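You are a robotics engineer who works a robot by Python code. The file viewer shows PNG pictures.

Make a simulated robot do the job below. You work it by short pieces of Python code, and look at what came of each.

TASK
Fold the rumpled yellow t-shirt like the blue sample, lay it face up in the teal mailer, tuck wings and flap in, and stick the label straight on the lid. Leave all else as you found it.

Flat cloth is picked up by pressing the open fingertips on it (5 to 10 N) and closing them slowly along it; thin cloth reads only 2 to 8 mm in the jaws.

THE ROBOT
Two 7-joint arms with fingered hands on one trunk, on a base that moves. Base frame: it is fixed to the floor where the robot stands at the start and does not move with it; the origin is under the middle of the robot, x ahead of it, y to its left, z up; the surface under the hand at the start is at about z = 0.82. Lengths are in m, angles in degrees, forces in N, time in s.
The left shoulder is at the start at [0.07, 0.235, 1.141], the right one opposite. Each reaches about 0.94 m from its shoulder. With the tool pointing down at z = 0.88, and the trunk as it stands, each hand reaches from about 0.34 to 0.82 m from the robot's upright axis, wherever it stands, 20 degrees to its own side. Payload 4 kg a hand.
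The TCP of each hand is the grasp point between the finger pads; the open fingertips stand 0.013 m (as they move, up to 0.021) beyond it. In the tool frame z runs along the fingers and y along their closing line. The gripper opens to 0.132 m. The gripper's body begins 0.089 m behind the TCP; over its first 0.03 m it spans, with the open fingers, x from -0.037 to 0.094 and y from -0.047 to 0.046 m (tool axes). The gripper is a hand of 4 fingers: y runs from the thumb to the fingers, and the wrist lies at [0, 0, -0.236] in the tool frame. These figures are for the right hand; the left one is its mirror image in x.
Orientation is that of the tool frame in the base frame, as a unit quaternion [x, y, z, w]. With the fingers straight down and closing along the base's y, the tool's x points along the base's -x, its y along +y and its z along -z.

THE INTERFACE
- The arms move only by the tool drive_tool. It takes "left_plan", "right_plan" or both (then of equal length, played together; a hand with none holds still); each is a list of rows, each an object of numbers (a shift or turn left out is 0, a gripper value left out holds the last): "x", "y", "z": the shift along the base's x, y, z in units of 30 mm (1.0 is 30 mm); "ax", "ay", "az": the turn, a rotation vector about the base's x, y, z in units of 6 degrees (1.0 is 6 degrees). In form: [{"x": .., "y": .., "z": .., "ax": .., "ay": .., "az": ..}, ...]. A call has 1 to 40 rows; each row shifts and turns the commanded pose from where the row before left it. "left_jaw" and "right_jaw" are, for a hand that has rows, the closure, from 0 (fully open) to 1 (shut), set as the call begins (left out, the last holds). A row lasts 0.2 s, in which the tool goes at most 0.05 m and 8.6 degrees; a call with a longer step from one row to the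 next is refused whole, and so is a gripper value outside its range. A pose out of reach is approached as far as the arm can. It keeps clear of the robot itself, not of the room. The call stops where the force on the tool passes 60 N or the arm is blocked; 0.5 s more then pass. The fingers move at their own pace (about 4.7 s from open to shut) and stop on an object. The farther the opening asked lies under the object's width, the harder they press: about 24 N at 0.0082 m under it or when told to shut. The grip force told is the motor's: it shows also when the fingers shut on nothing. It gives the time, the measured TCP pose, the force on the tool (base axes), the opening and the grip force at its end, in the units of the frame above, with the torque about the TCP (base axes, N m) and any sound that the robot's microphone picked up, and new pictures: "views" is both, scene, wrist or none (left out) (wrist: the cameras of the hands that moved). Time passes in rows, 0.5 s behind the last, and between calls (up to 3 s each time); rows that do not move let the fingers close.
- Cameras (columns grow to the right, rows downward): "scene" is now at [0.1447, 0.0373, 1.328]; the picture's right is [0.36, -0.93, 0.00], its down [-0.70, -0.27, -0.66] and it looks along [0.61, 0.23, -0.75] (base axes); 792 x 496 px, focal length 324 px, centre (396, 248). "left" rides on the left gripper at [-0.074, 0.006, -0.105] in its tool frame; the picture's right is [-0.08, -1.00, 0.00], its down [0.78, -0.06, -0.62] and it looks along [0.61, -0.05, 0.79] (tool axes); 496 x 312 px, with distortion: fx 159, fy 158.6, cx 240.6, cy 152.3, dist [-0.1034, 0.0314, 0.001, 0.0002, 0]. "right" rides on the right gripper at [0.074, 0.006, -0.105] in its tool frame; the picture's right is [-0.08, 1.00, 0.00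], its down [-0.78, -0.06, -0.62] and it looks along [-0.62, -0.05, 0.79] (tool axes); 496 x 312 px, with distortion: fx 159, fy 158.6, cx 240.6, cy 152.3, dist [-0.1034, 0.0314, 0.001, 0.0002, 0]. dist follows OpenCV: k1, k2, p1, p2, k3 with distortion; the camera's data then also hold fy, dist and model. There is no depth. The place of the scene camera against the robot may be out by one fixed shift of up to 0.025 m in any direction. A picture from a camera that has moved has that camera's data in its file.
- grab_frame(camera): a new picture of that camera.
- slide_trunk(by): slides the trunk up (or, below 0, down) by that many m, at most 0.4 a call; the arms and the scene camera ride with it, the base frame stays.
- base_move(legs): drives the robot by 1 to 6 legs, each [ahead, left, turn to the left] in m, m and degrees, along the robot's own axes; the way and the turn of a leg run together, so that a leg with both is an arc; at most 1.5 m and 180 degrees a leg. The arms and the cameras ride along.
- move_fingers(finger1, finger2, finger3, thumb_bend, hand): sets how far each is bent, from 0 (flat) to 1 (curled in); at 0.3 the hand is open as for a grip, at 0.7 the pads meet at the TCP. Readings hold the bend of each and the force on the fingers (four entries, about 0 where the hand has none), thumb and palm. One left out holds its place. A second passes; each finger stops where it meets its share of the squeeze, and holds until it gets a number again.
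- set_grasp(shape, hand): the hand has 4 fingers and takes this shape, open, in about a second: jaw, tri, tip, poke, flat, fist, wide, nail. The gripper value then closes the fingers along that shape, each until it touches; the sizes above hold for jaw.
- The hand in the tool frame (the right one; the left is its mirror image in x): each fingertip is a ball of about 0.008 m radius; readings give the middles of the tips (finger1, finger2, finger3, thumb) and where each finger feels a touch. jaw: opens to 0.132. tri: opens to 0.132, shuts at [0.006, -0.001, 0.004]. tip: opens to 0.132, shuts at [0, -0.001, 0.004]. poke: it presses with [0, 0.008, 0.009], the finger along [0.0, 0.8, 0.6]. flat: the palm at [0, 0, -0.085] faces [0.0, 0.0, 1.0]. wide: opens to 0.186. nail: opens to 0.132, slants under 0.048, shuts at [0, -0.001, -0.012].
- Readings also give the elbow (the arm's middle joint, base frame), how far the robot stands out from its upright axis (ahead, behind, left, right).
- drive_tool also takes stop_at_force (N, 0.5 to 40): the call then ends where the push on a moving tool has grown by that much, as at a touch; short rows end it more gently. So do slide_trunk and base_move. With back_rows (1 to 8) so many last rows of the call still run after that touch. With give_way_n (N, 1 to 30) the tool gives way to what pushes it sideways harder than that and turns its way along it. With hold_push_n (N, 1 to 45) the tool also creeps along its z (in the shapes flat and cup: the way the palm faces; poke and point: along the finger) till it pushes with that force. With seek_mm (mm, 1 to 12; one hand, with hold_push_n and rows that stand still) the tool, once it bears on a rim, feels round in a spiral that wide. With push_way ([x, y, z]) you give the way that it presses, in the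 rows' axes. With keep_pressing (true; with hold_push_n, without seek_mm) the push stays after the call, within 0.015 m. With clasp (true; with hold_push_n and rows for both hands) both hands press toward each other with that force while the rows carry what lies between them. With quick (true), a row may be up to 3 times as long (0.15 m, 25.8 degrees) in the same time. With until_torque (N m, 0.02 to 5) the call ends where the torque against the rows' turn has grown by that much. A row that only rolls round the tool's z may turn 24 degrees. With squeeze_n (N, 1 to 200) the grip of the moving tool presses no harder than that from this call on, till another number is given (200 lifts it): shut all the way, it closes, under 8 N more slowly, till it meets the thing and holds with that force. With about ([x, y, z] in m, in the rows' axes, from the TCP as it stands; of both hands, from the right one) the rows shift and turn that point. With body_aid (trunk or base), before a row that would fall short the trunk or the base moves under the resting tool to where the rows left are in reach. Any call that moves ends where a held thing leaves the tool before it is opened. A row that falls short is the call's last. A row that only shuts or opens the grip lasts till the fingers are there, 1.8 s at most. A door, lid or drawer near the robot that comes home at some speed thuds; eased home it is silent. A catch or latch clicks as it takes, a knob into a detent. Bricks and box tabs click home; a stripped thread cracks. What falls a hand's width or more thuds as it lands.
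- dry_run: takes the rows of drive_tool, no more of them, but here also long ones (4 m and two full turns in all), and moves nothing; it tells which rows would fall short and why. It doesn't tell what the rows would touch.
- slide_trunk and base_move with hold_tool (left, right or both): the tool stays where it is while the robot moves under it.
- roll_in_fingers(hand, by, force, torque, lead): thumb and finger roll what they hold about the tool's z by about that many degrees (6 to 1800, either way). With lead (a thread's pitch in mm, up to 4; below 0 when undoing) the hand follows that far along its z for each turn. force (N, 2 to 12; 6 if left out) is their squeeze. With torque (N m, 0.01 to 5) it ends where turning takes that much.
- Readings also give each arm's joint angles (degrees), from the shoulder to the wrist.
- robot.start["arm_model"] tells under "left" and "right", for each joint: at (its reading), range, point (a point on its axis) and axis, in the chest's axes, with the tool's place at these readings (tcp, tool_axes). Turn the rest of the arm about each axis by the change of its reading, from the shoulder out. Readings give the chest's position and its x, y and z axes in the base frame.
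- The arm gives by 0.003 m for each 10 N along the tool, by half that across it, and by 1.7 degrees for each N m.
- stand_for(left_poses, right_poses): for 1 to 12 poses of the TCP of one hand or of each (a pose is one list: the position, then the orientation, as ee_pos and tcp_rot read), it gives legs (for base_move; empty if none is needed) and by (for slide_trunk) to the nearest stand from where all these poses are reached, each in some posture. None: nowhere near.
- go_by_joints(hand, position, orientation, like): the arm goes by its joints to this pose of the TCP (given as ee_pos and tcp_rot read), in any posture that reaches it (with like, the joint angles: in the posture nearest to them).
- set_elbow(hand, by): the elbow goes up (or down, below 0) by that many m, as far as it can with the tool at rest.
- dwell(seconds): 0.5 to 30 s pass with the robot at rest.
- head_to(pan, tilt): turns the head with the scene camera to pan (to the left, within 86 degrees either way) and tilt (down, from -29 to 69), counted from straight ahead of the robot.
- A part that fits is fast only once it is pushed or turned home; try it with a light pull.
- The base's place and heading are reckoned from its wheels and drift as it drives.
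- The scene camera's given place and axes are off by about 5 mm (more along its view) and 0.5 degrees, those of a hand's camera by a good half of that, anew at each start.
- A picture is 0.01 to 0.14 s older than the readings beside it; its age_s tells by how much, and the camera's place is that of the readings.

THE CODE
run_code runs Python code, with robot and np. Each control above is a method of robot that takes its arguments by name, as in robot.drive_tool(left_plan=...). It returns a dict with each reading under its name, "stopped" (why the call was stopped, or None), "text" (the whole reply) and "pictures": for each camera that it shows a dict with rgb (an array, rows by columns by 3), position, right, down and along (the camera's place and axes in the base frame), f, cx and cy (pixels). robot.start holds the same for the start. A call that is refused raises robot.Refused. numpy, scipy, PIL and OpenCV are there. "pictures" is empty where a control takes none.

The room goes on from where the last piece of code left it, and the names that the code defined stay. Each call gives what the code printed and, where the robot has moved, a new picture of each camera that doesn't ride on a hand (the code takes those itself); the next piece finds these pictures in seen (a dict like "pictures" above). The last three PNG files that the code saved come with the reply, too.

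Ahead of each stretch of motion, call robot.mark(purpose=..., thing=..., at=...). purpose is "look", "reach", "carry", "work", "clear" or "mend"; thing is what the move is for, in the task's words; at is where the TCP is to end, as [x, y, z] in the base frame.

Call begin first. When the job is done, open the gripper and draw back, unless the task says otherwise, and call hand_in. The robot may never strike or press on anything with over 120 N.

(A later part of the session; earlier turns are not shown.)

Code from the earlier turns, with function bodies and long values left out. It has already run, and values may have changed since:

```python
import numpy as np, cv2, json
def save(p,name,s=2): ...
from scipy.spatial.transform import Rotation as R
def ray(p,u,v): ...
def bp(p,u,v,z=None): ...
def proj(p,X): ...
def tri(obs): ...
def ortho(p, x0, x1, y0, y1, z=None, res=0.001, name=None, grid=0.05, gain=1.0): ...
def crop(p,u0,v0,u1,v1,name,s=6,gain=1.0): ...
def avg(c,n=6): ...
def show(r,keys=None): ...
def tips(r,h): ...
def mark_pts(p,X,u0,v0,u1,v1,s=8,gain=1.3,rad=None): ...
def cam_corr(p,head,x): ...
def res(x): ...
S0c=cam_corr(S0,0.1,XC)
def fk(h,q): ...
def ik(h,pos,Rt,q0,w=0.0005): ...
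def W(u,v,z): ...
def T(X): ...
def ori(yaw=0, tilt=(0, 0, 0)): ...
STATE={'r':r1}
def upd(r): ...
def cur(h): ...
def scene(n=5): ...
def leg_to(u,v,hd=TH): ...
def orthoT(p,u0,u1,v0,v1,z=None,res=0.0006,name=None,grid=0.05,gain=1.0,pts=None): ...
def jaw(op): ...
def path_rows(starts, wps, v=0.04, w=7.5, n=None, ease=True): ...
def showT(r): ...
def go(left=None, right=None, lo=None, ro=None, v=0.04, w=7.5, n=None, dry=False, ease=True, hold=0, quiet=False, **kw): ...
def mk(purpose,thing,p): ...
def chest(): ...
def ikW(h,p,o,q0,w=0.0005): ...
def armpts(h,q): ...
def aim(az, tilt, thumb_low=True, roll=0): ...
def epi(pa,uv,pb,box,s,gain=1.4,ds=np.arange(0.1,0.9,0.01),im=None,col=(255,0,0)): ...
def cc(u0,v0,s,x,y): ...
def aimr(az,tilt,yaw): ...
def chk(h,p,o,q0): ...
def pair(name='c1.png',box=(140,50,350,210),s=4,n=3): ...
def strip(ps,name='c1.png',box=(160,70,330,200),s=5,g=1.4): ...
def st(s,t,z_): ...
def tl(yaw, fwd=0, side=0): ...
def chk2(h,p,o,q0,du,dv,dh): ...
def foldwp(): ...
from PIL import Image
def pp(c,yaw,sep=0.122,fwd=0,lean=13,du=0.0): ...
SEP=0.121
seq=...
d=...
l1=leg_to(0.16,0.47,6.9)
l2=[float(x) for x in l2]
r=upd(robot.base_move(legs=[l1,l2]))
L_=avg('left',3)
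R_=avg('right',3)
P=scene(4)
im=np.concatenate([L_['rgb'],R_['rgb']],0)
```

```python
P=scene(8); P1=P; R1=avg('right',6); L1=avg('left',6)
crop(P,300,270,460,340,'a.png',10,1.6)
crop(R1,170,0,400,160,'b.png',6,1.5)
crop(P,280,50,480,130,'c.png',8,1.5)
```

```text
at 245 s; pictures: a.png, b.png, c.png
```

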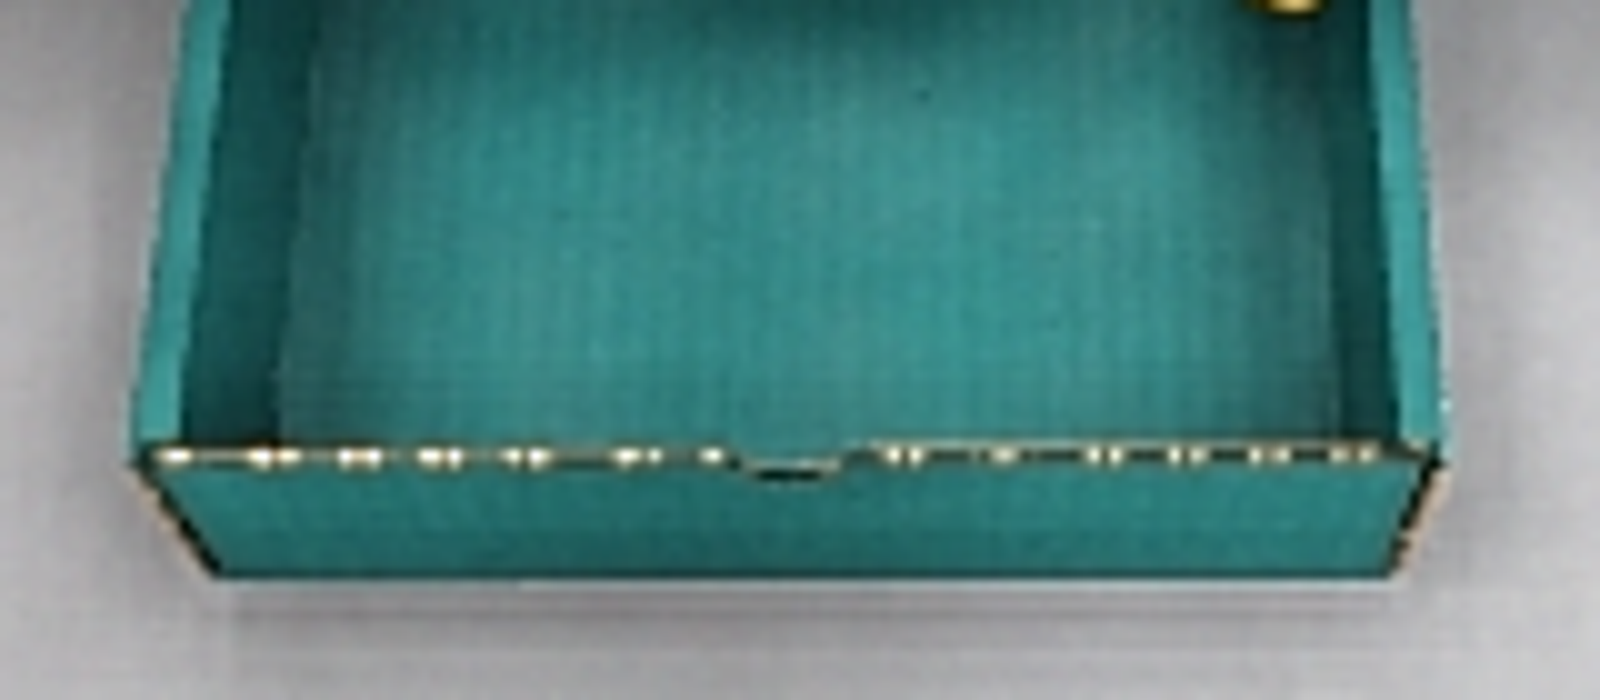

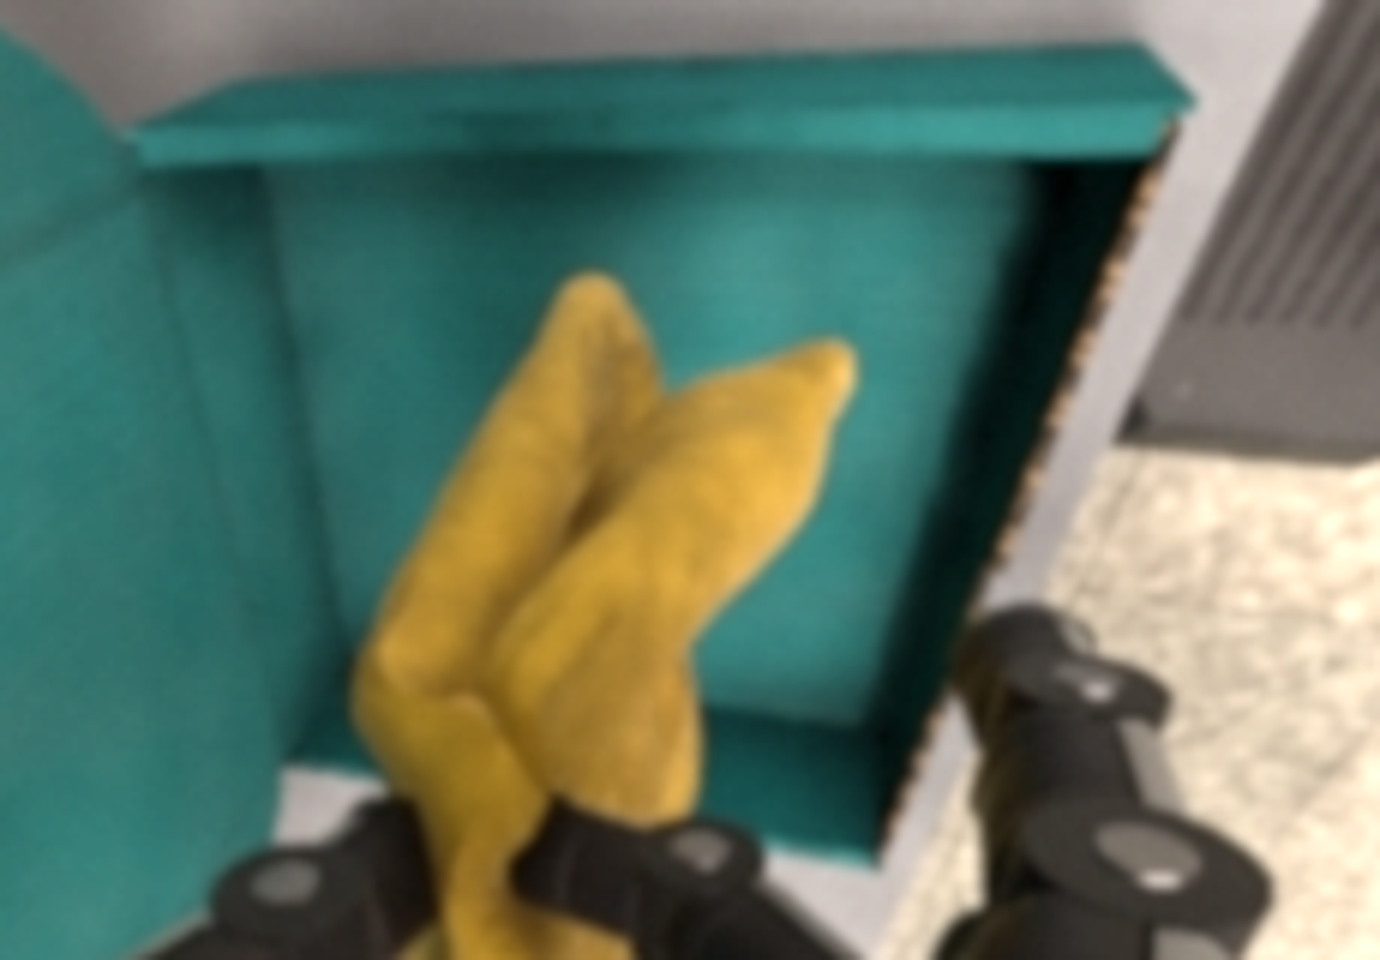

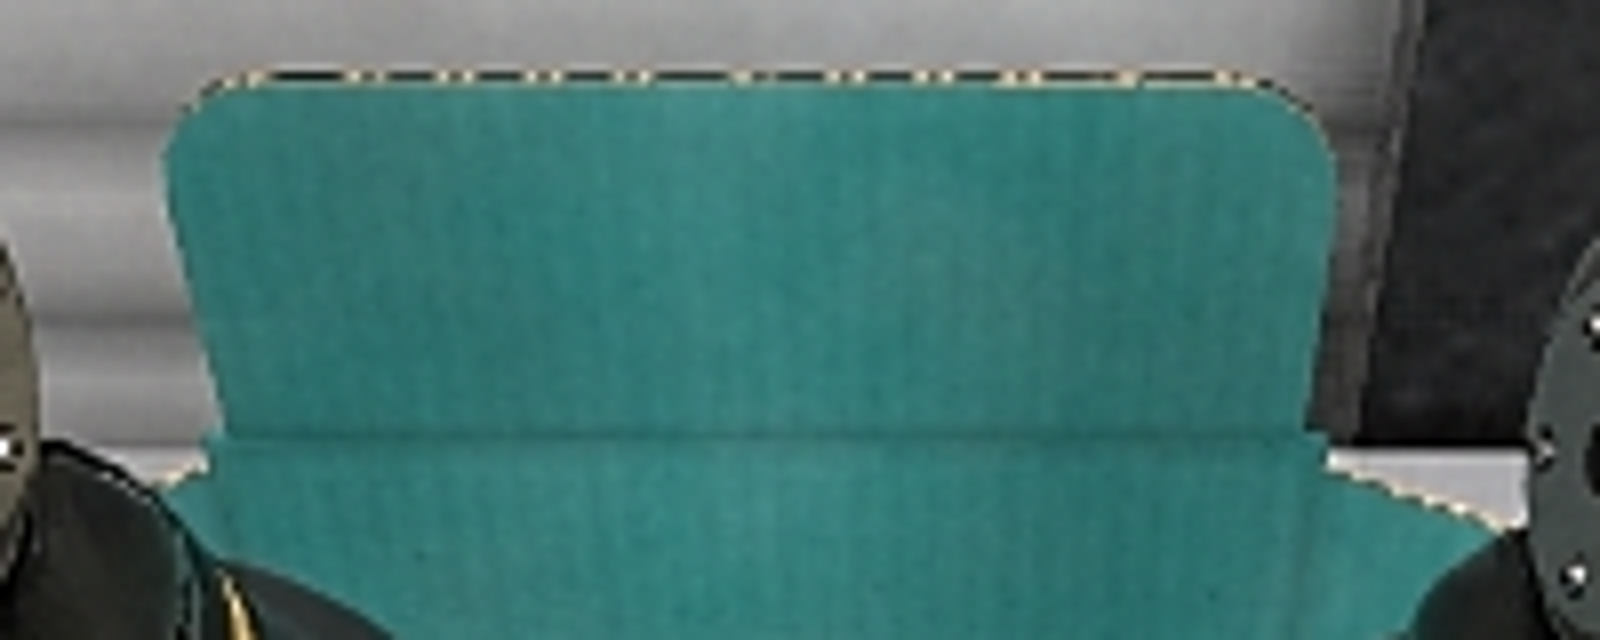

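```python
def C(u0,v0,s,x,y): return (u0+x/s-0.5,v0+y/s-0.5)
A=lambda x,y:C(300,270,10,x,y); B=lambda x,y:C(170,0,6,x,y); Cc=lambda x,y:C(280,50,8,x,y)
for nm,xy in (('FLb',(212,578)),('FRb',(1402,578))): print(nm,T(bp(P1,*A(*xy),0.82)).round(4))
for nm,xy in (('FLt',(130,458)),('FRt',(1450,456)),('FLin',(180,447)),('FRin',(1400,445)),('Lin2',(228,5)),('Rin2',(1368,5))):
    print(nm,[T(bp(P1,*A(*xy),zz)).round(4) for zz in (0.893,0.90)])
X=tri([(P1,*A(1450,456)),(R1,*B(1197,100))]);print('FRt',T(X[0]).round(4),X[1])
X=tri([(P1,*A(1402,578)),(R1,*B(1140,42))]);print('FRb',T(X[0]).round(4),X[1])
X=tri([(P1,*A(130,458)),(R1,*B(882,868))]);print('FLt',T(X[0]).round(4),X[1])
for nm,xy,zz in (('BRt',(130,132),0.897),('BRin',(145,167),0.897),('BRb',(245,82),0.82),('BLt',(282,765),0.897),('FRin',(1150,155),0.897),('FRt',(1197,100),0.897),('FLt',(882,868),0.897)):
    print(nm,T(bp(R1,*B(*xy),zz)).round(4))
X=tri([(P1,*Cc(1328,432)),(R1,56/2,(873-624)/2)]);print('lid top R',T(X[0]).round(4),X[1])
X=tri([(P1,*Cc(1328,470)),(R1,77/2,(861-624)/2)]);print('wing root R',T(X[0]).round(4),X[1])
for nm,xy in (('ltL',(205,437)),('ltR',(1328,432)),('flL',(225,437)),('flR',(1305,432)),('ftop',(770,78)),('fL',(165,165)),('fR',(1337,165))):
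    print(nm,[T(bp(P1,*Cc(*xy),zz)).round(4) for zz in ((1.16,1.17) if xy[1]>400 else (1.21,1.23,1.24))])
X=tri([(P1,*C(0,0,2,674,533)),(L1,345/2,84/2)]);print('hemL',T(X[0]).round(4),X[1])
X=tri([(P1,*C(0,0,2,864,540)),(R1,*B(850,350))]);print('hemR',T(X[0]).round(4),X[1])
for zz in (0.94,0.95): print('shR',T(bp(R1,*B(590,272),zz)).round(4),'shL',T(bp(L1,402/2,72/2,zz)).round(4))
```

```text
FLb [0.4693 0.168  0.82  ]
FRb [ 0.4746 -0.0838  0.82  ]
FLt [array([0.4716, 0.17  , 0.893 ]), array([0.4693, 0.1681, 0.9   ])]
FRt [array([ 0.4774, -0.0841,  0.893 ]), array([ 0.4751, -0.083 ,  0.9   ])]
FLin [array([0.474 , 0.1607, 0.893 ]), array([0.4717, 0.1589, 0.9   ])]
FRin [array([ 0.4794, -0.0745,  0.893 ]), array([ 0.477 , -0.0735,  0.9   ])]
Lin2 [array([0.5683, 0.1639, 0.893 ]), array([0.565 , 0.1621, 0.9   ])]
Rin2 [array([ 0.5737, -0.0724,  0.893 ]), array([ 0.5702, -0.0714,  0.9   ])]
FRt [ 0.4787 -0.0821  0.8925] [0.002372754141202934, 0.002372754141202912]
FRb [ 0.4786 -0.0823  0.8114] [0.003110927847036506, 0.003110927847036488]
FLt [0.4747 0.1724 0.8921] [0.0032847340646489772, 0.0032847340646488263]
BRt [ 0.752  -0.0757  0.897 ]
BRin [ 0.7497 -0.0667  0.897 ]
BRb [ 0.7523 -0.0754  0.82  ]
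BLt [0.7515 0.178  0.897 ]
FRin [ 0.4853 -0.0713  0.897 ]
FRt [ 0.4809 -0.0807  0.897 ]
FLt [0.478  0.1706 0.897 ]
lid top R [ 0.7376 -0.064   1.1657] [0.0017587139248656375, 0.0017587139248655453]
wing root R [ 0.7354 -0.065   1.159 ] [0.002046829179892313, 0.0020468291798925796]
ltL [array([0.7351, 0.163 , 1.16  ]), array([0.7216, 0.1585, 1.17  ])]
ltR [array([ 0.7434, -0.0637,  1.16  ]), array([ 0.7296, -0.0615,  1.17  ])]
flL [array([0.7353, 0.1589, 1.16  ]), array([0.7217, 0.1546, 1.17  ])]
flR [array([ 0.7433, -0.059 ,  1.16  ]), array([ 0.7295, -0.057 ,  1.17  ])]
ftop [array([0.7772, 0.0489, 1.21  ]), array([0.7426, 0.0462, 1.23  ]), array([0.7253, 0.0449, 1.24  ])]
fL [array([0.7455, 0.1603, 1.21  ]), array([0.7131, 0.1499, 1.23  ]), array([0.6968, 0.1447, 1.24  ])]
fR [array([ 0.7525, -0.0589,  1.21  ]), array([ 0.7195, -0.0541,  1.23  ]), array([ 0.7031, -0.0517,  1.24  ])]
hemL [0.5482 0.1225 0.9544] [0.0005935022405632774, 0.0005935022405632557]
hemR [ 0.5407 -0.0514  0.9668] [0.0030955221185248144, 0.003095522118524944]
shR [ 0.6043 -0.0529  0.94  ] shL [0.587  0.1239 0.94  ]
shR [ 0.6023 -0.0558  0.95  ] shL [0.5856 0.1264 0.95  ]
at 245 s; pictures: none, as the robot has not moved
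```

```python
def vc(u): return 0.043+0.021*(u-0.472)
path=[(0.66,1.085,-28),(0.70,1.045,-35),(0.703,1.012,-35),(0.683,0.99,-32),(0.647,0.968,-25),(0.61,0.942,-15),(0.588,0.922,-8)]
seq=[pp((u,vc(u)-0.004,zz),1.0,sep=SEP,fwd=f,lean=12) for u,zz,f in path]
d=go([s[0] for s in seq],[s[1] for s in seq],v=0.014,dry=True)
if 'short' not in d['text']:
    mk('carry','folded yellow t-shirt into the teal mailer',(0.54,0.04,0.872))
    r=go([s[0] for s in seq],[s[1] for s in seq],v=0.014)
    L_=avg('left',3);R_=avg('right',3);P=scene(4)
    im=np.concatenate([L_['rgb'],R_['rgb']],0)
    Image.fromarray(np.clip(im*1.4,0,255).astype(np.uint8)).resize((992,1248),Image.LANCZOS).save('c.png')
    crop(P,280,160,480,340,'a.png',5,1.4)
```

```text
26 rows: every row is in reach
left fingertips at the last pose, as now bent (base frame): [[0.494, 0.177, 0.903], [0.556, 0.162, 0.917], [0.49, 0.132, 0.915], [0.575, 0.165, 0.92]]
right fingertips at the last pose, as now bent (base frame): [[0.515, 0.013, 0.902], [0.571, 0.042, 0.917], [0.5, 0.056, 0.914], [0.59, 0.045, 0.92]]
t 250.7 stopped None
  left uvz [0.587  0.0995 0.922 ] F [ 0.5 -0.7 -0.1] op 0.0073 gf 24.1 ff [0.1, 0.0, 0.1, 0.0, 0.0, 0.0] q [102, 28, -125, 122, -47, -13, -4]
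  right uvz [ 0.5889 -0.0213  0.922 ] F [ 0.1  0.4 -0.2] op 0.0095 gf 24.3 ff [0.0, 0.0, 0.1, 0.0, 0.0, 0.1] q [91, 30, -111, 119, -58, -16, -7]
  >> left joints allow a turn about the tool's z of: [170.0, -180.0]
  >> right joints allow a turn about the tool's z of: [180.0, -180.0]
at 251 s; pictures: scene, c.png, a.png
```

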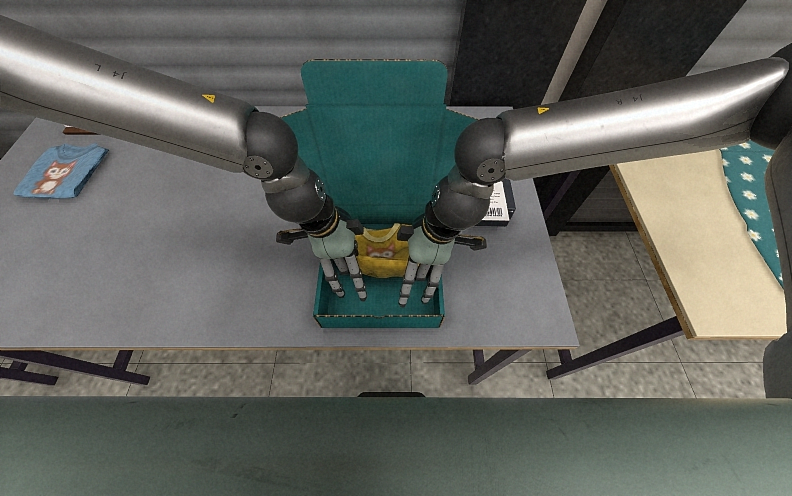

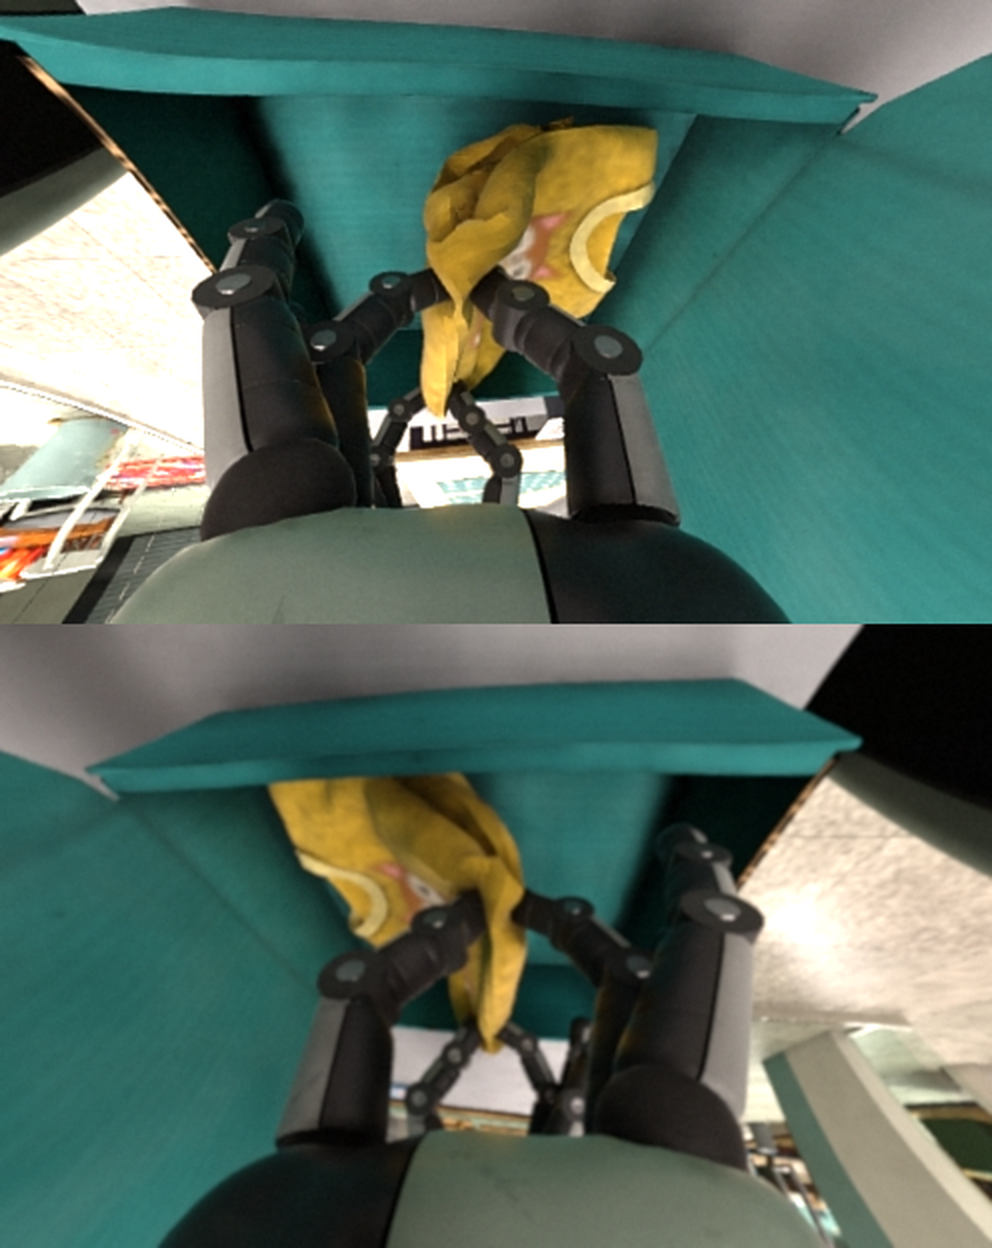

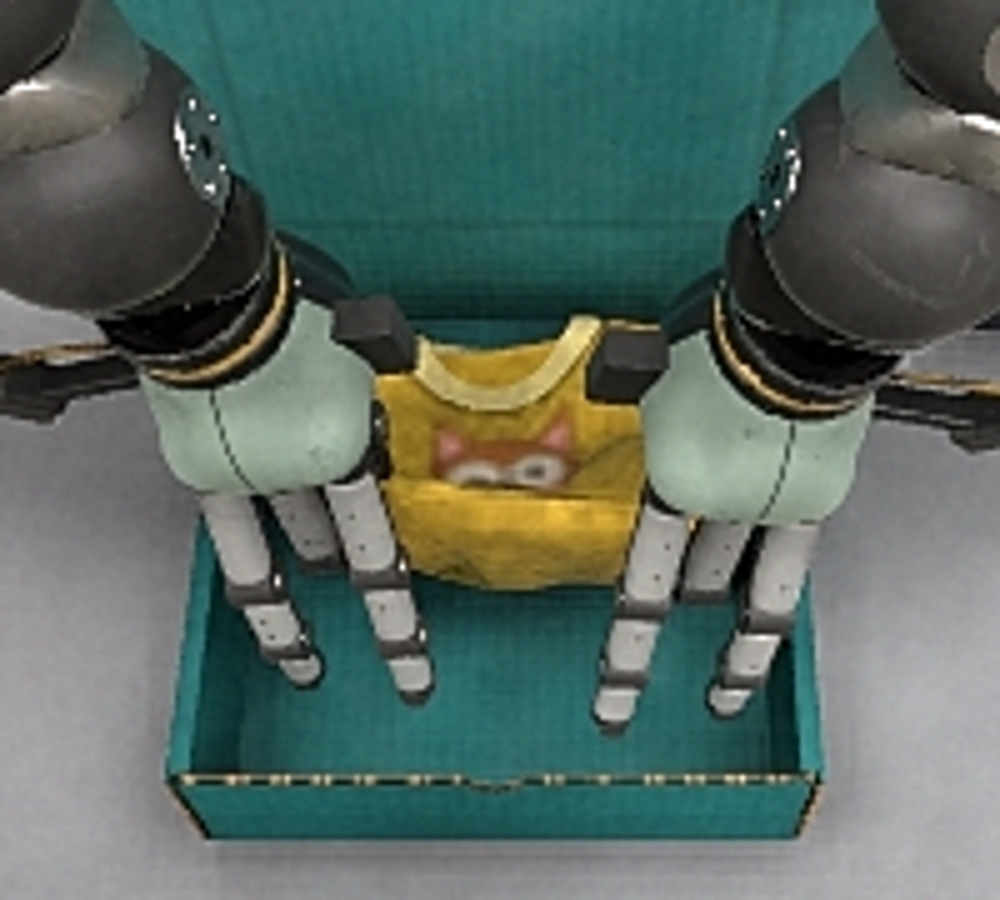

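```python
print(r['left_bend'],r['right_bend'])
r=upd(robot.move_fingers(hand='left',finger1=0.56,finger3=0.56)); showT(r); print(r['left_bend'],r['left_fingertips'],r['left_shape'])
L_=avg('left',3); crop(L_,80,20,380,260,'a.png',4,1.4)
```

```text
[0.26, 0.65, 0.16, 0.7] [0.26, 0.64, 0.16, 0.7]
t 252.0 stopped None
  left uvz [0.5871 0.0995 0.9221] F [ 0.6 -0.6 -0.1] op 0.0389 gf 0.1 ff [0.0, 0.1, 0.0, 0.0, 0.0, 0.0] q [102, 28, -125, 122, -47, -13, -4]
  right uvz [ 0.5889 -0.0214  0.9218] F [ 0.1  0.4 -0.3] op 0.0095 gf 24.4 ff [0.0, 0.0, 0.0, 0.0, 0.0, 0.0] q [91, 30, -111, 119, -58, -16, -7]
[0.46, 0.65, 0.31, 0.7] [[-0.0229, 0.046, 0.01], [0.0002, 0.0168, 0.0035], [0.0231, 0.0715, 0.0078], [0.0001, -0.0017, 0.0022]] fingers
at 252 s; pictures: scene, a.png
```

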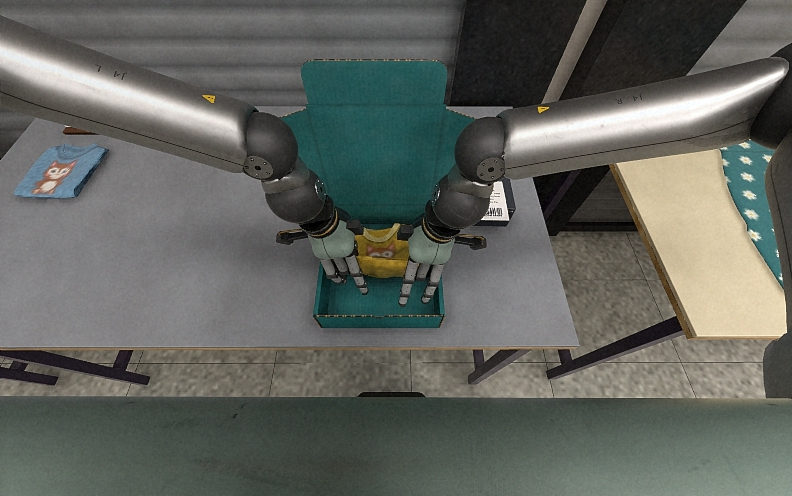

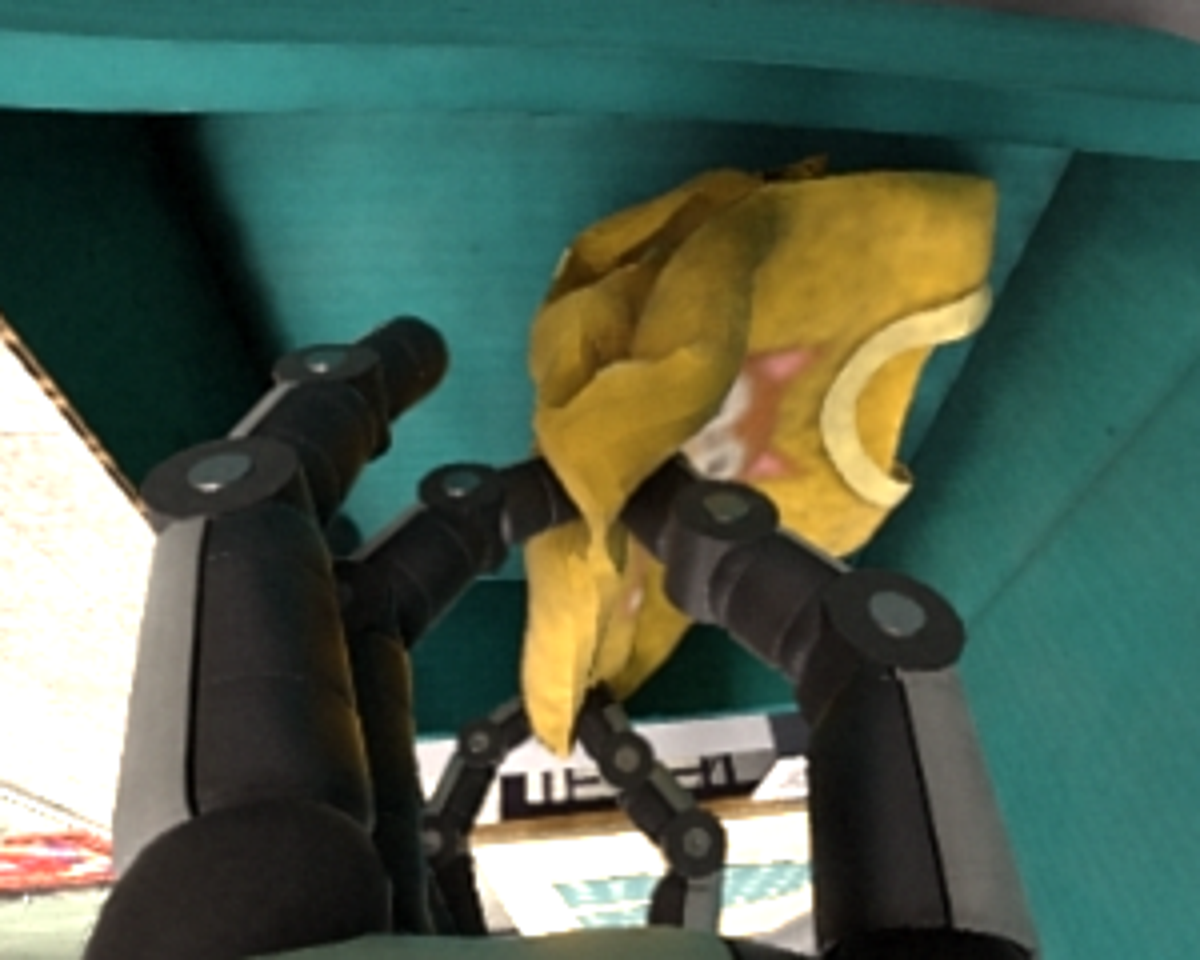

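```python
L_=avg('left',4); crop(L_,80,20,380,260,'a.png',4,1.4)
d=robot.grab_frame(camera='scene'); print({k:v for k,v in d.items() if k not in('pictures','text')}); print(d['text'][:600])
```

```text
{'stopped': None, 'taken': ''}
taken
at 252 s; pictures: a.png
```

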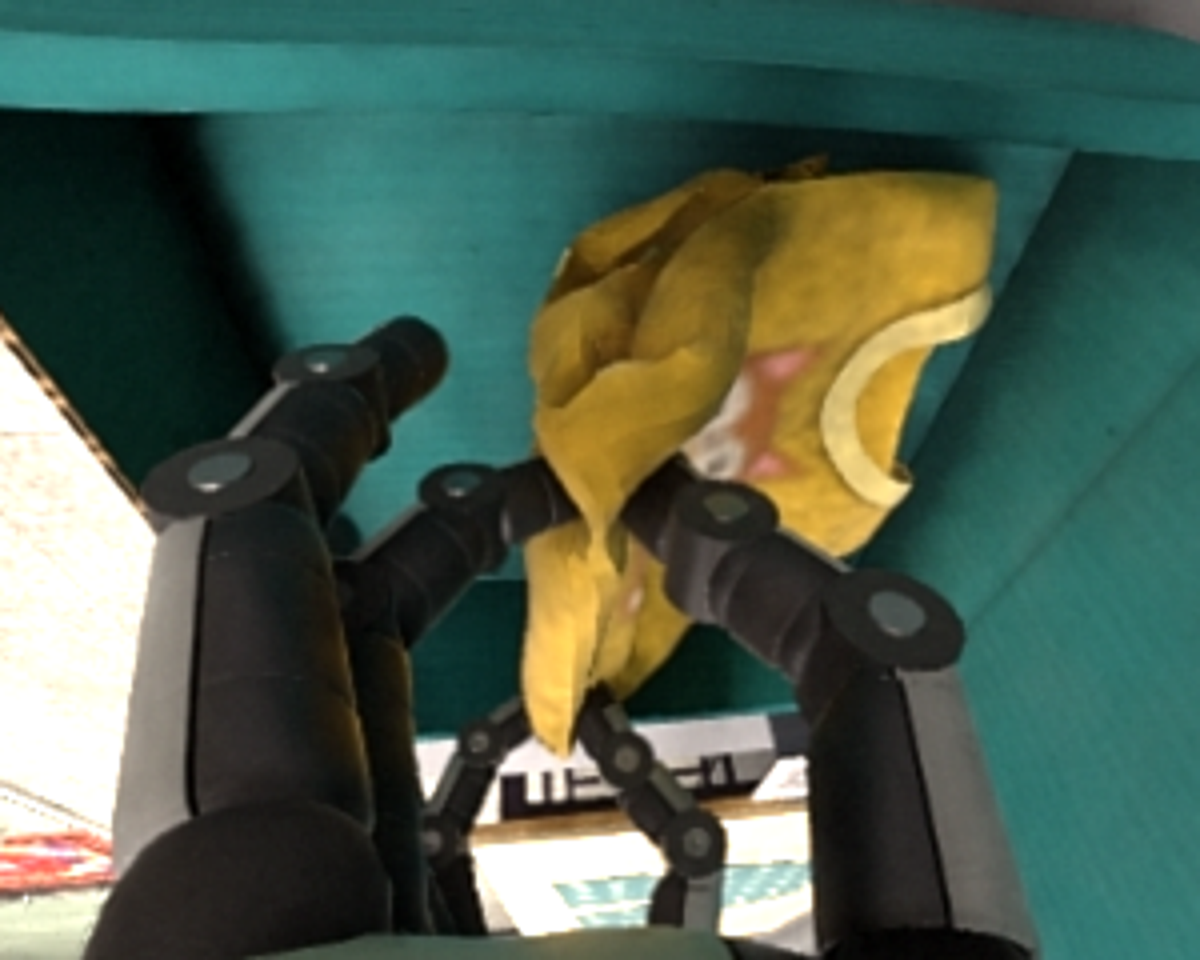

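```python
r=upd(robot.move_fingers(hand='right',finger1=0.56,finger3=0.56)); showT(r)
for h in ('left','right'): print(r[h+'_bend'],r[h+'_fingertips'])
L_=avg('left',3);R_=avg('right',3)
im=np.concatenate([L_['rgb'],R_['rgb']],0)
Image.fromarray(np.clip(im*1.4,0,255).astype(np.uint8)).resize((992,1248),Image.LANCZOS).save('c.png')
```

```text
t 253.3 stopped None
  left uvz [0.5871 0.0995 0.9221] F [ 0.7 -0.7 -0.1] op 0.0259 gf 0.2 ff [0.0, 0.0, 0.0, 0.1, 0.0, 0.0] q [102, 28, -125, 122, -47, -13, -4]
  right uvz [ 0.5889 -0.0214  0.9218] F [-0.1  0.4 -0.3] op 0.0375 gf 0.1 ff [0.1, 0.1, 0.1, 0.0, 0.1, 0.0] q [91, 30, -111, 119, -58, -16, -7]
[0.56, 0.65, 0.43, 0.7] [[-0.0238, 0.0309, 0.0049], [0.0002, 0.0168, 0.0035], [0.0226, 0.0513, 0.0111], [0.0001, -0.0017, 0.0022]]
[0.47, 0.64, 0.3, 0.7] [[0.023, 0.0448, 0.0101], [-0.0004, 0.019, 0.003], [-0.0231, 0.0724, 0.0081], [0.0006, -0.0018, 0.0017]]
at 253 s; pictures: scene, c.png
```

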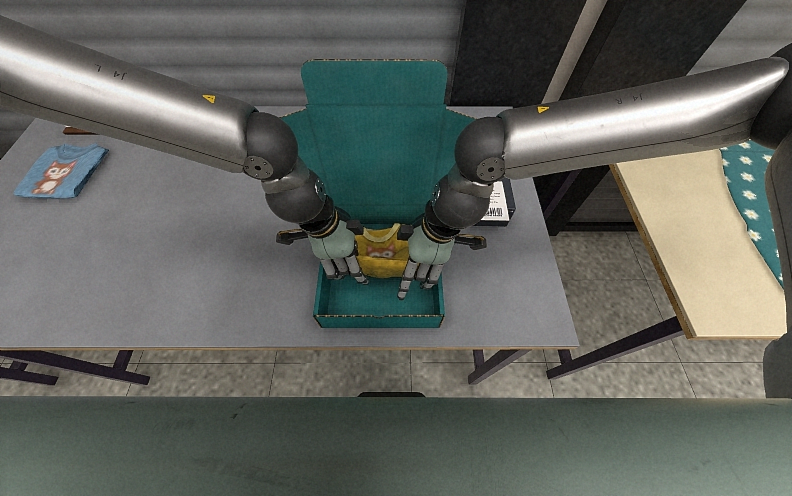

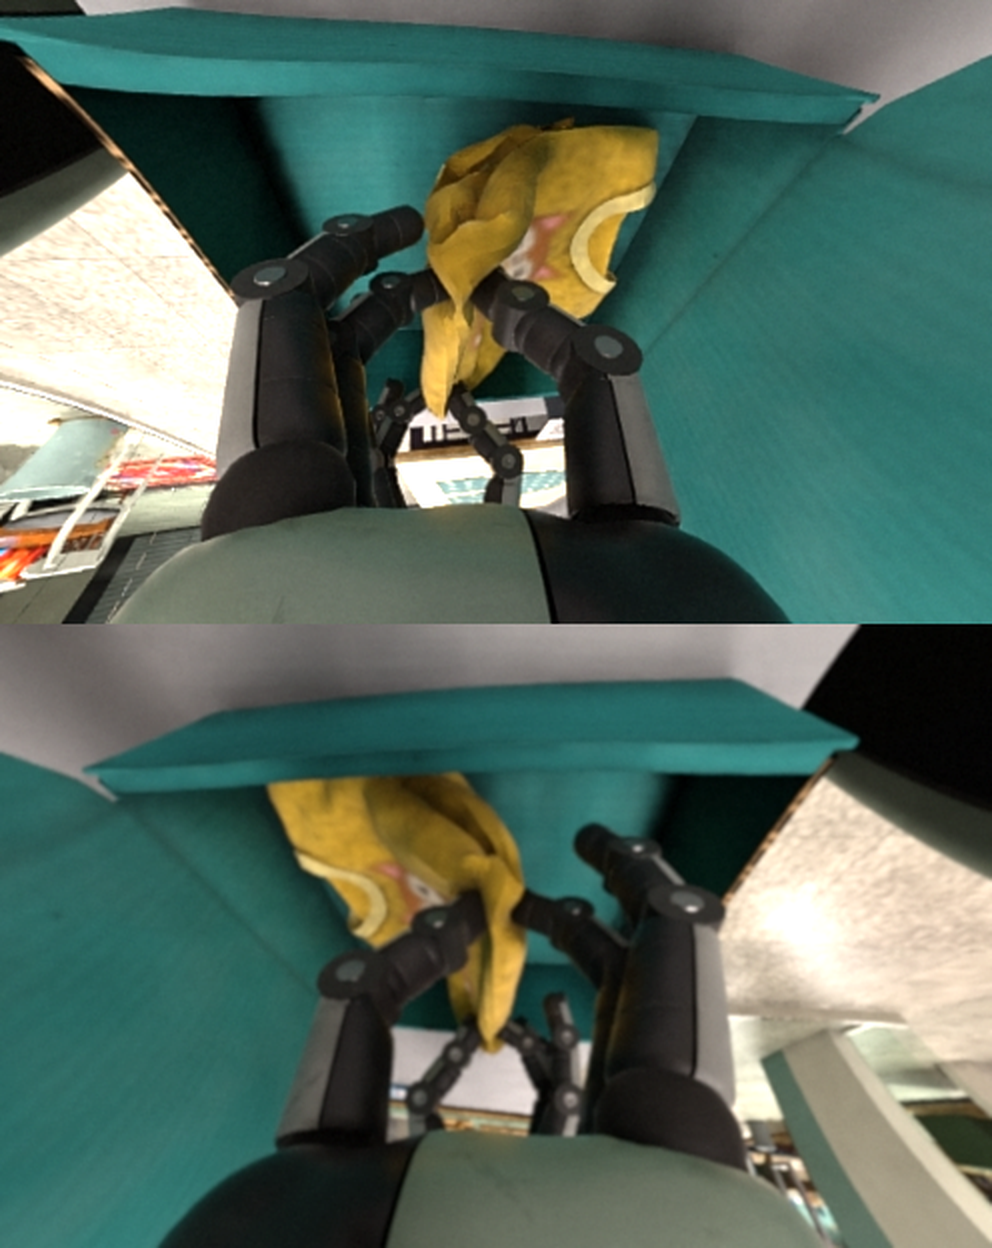

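```python
def intool(p,h,u,v,x):
    pos,o=np.array(STATE['r'][h+'_ee_pos']),R.from_quat(STATE['r'][h+'_tcp_rot'])
    c=o.inv().apply(p['position']-pos); d=o.inv().apply(ray(p,u,v)); t=(x-c[0])/d[0]; return (c+t*d).round(4)
for nm,uv,x in (('f1 PIP',(272,275),-0.034),('f1 DIP',(344,223),-0.032),('f1 MCP',(278,500),-0.034),('th knuckle',(609,346),-0.012),('th dip',(524,294),-0.01),('f2 DIP',(389,281),-0.009)):
    print(nm,intool(L_,'left',uv[0]/2,uv[1]/2,x))
for nm,uv in (('shL',(657,130)),('collarL',(653,185)),('collarR',(617,283)),('sideL',(570,126))): print(nm,T(bp(L_,uv[0]/2,uv[1]/2,0.83)).round(3))
for nm,uv in (('collarR',(297,852)),('collarL',(349,915)),('shR',(270,785))): print(nm,T(bp(R_,uv[0]/2,(uv[1]-624)/2,0.83)).round(3))
```

```text
f1 PIP [-0.034   0.0508 -0.0472]
f1 DIP [-0.032   0.046  -0.0129]
f1 MCP [-0.034   0.0261 -0.0936]
th knuckle [-0.012  -0.0377 -0.0414]
th dip [-0.01   -0.0151 -0.015 ]
f2 DIP [-0.009   0.0341 -0.0108]
shL [0.701 0.136 0.83 ]
collarL [0.717 0.1   0.83 ]
collarR [0.733 0.002 0.83 ]
sideL [0.646 0.133 0.83 ]
collarR [0.747 0.021 0.83 ]
collarL [0.731 0.093 0.83 ]
shR [ 0.738 -0.034  0.83 ]
at 253 s; pictures: none, as the robot has not moved
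```

```python
path=[(0.567,0.902,-3),(0.552,0.885,2),(0.543,0.868,6)]
seq=[pp((u,vc(u)-0.004,zz),0.5,sep=SEP,fwd=f,lean=11) for u,zz,f in path]
r=go([s[0] for s in seq],[s[1] for s in seq],v=0.0075,stop_at_force=4)
for h in ('left','right'): print(r[h+'_bend'],r[h+'_fingertips'])
L_=avg('left',3);R_=avg('right',3);P=scene(4)
im=np.concatenate([L_['rgb'],R_['rgb']],0)
Image.fromarray(np.clip(im*1.5,0,255).astype(np.uint8)).resize((992,1248),Image.LANCZOS).save('c.png')
crop(P,280,160,480,340,'a.png',5,1.4)
```

```text
t 256.8 stopped None
  left uvz [0.5424 0.1014 0.8683] F [ 0.8 -0.5  0.2] op 0.0259 gf 0.1 ff [0.0, 0.0, 0.0, 0.0, 0.0, 0.0] q [93, 27, -124, 114, -48, -3, -8]
  right uvz [ 0.5436 -0.0197  0.8677] F [0.5 0.8 0.3] op 0.0248 gf 0.8 ff [0.0, 0.0, 0.9, 0.1, 0.1, 0.1] q [84, 26, -112, 111, -58, -6, -8]
  >> left joints allow a turn about the tool's z of: [170.0, -190.0]
  >> right joints allow a turn about the tool's z of: [180.0, -170.0]
[0.56, 0.65, 0.56, 0.7] [[-0.0238, 0.0309, 0.0049], [0.0002, 0.0168, 0.0035], [0.023, 0.0311, 0.0055], [0.0001, -0.0017, 0.0022]]
[0.56, 0.64, 0.28, 0.7] [[0.023, 0.0314, 0.0049], [0.0, 0.0195, 0.004], [-0.0234, 0.0732, 0.0072], [0.0, -0.0013, 0.002]]
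at 257 s; pictures: scene, c.png, a.png
```

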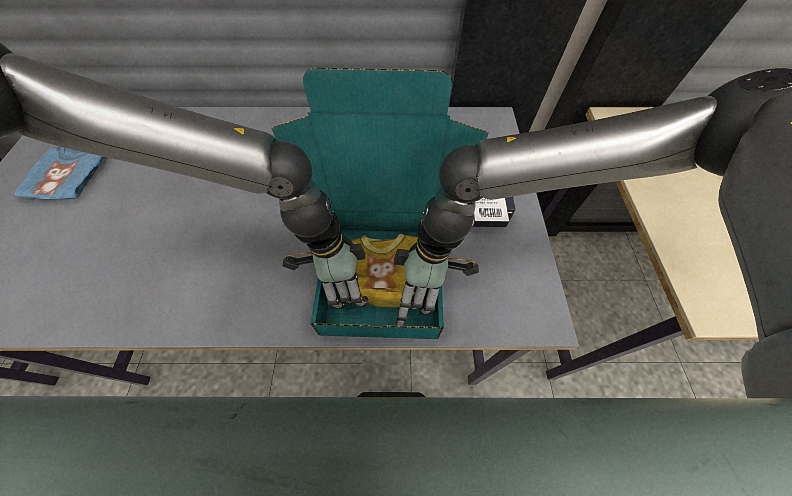

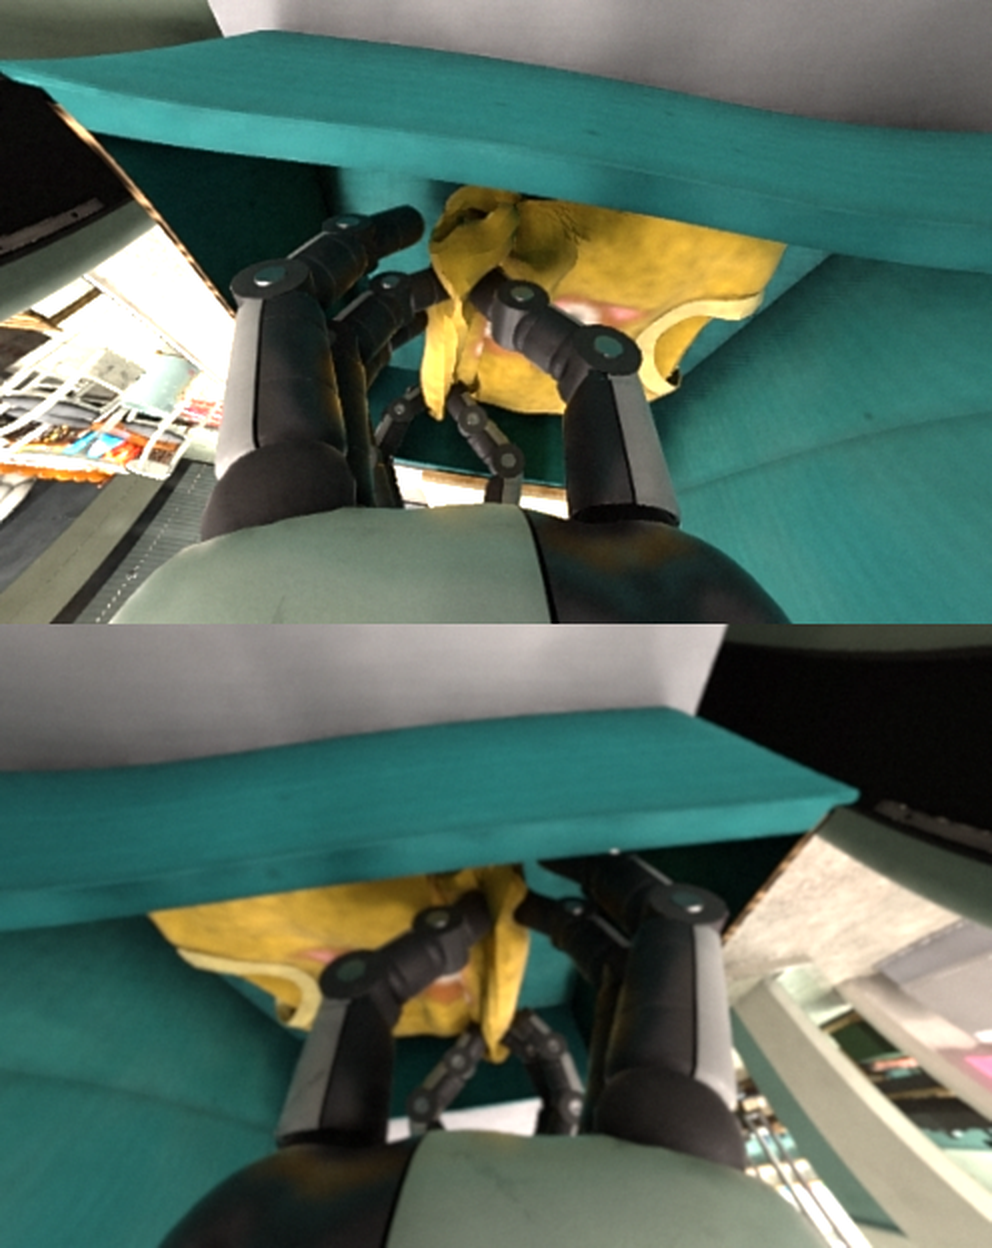

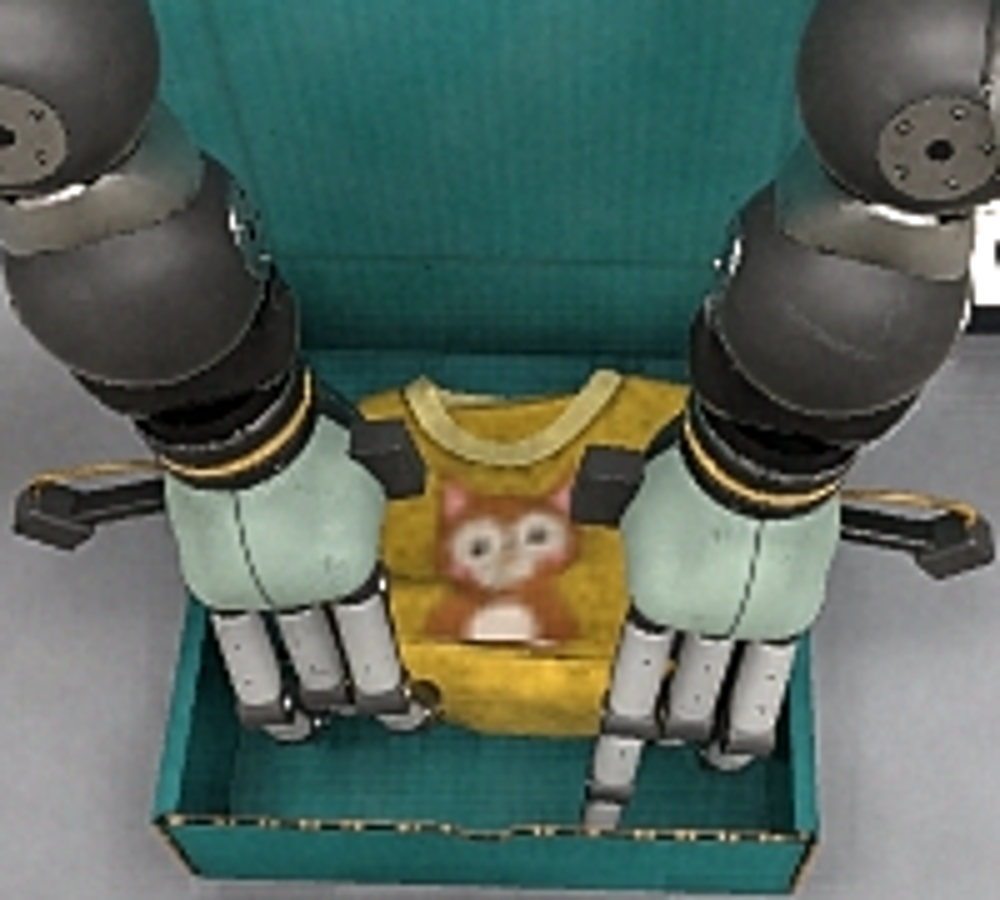

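```python
mk('mend','folded yellow t-shirt in the teal mailer',(0.52,0.04,0.866))
r=upd(robot.move_fingers(hand='right',finger3=0.58)); showT(r)
for h in ('left','right'): print(r[h+'_bend'],r[h+'_fingertips'])
P=scene(6); crop(P,300,280,460,350,'a.png',10,1.6)
```

```text
t 257.8 stopped None
  left uvz [0.5426 0.1014 0.8683] F [ 0.4 -0.6  0. ] op 0.0259 gf 0.0 ff [0.0, 0.0, 0.0, 0.1, 0.1, 0.0] q [93, 27, -124, 114, -48, -3, -8]
  right uvz [ 0.5437 -0.0197  0.8679] F [ 0.7  0.5 -0.4] op 0.0248 gf 1.0 ff [0.0, 0.0, 0.8, 0.0, 0.0, 0.0] q [84, 26, -112, 111, -58, -6, -8]
[0.56, 0.65, 0.56, 0.7] [[-0.0238, 0.0309, 0.0049], [0.0002, 0.0168, 0.0035], [0.023, 0.0311, 0.0055], [0.0001, -0.0017, 0.0022]]
[0.56, 0.64, 0.27, 0.7] [[0.023, 0.0314, 0.0049], [0.0, 0.0195, 0.004], [-0.0237, 0.075, 0.0074], [0.0, -0.0013, 0.002]]
at 258 s; pictures: scene, a.png
```

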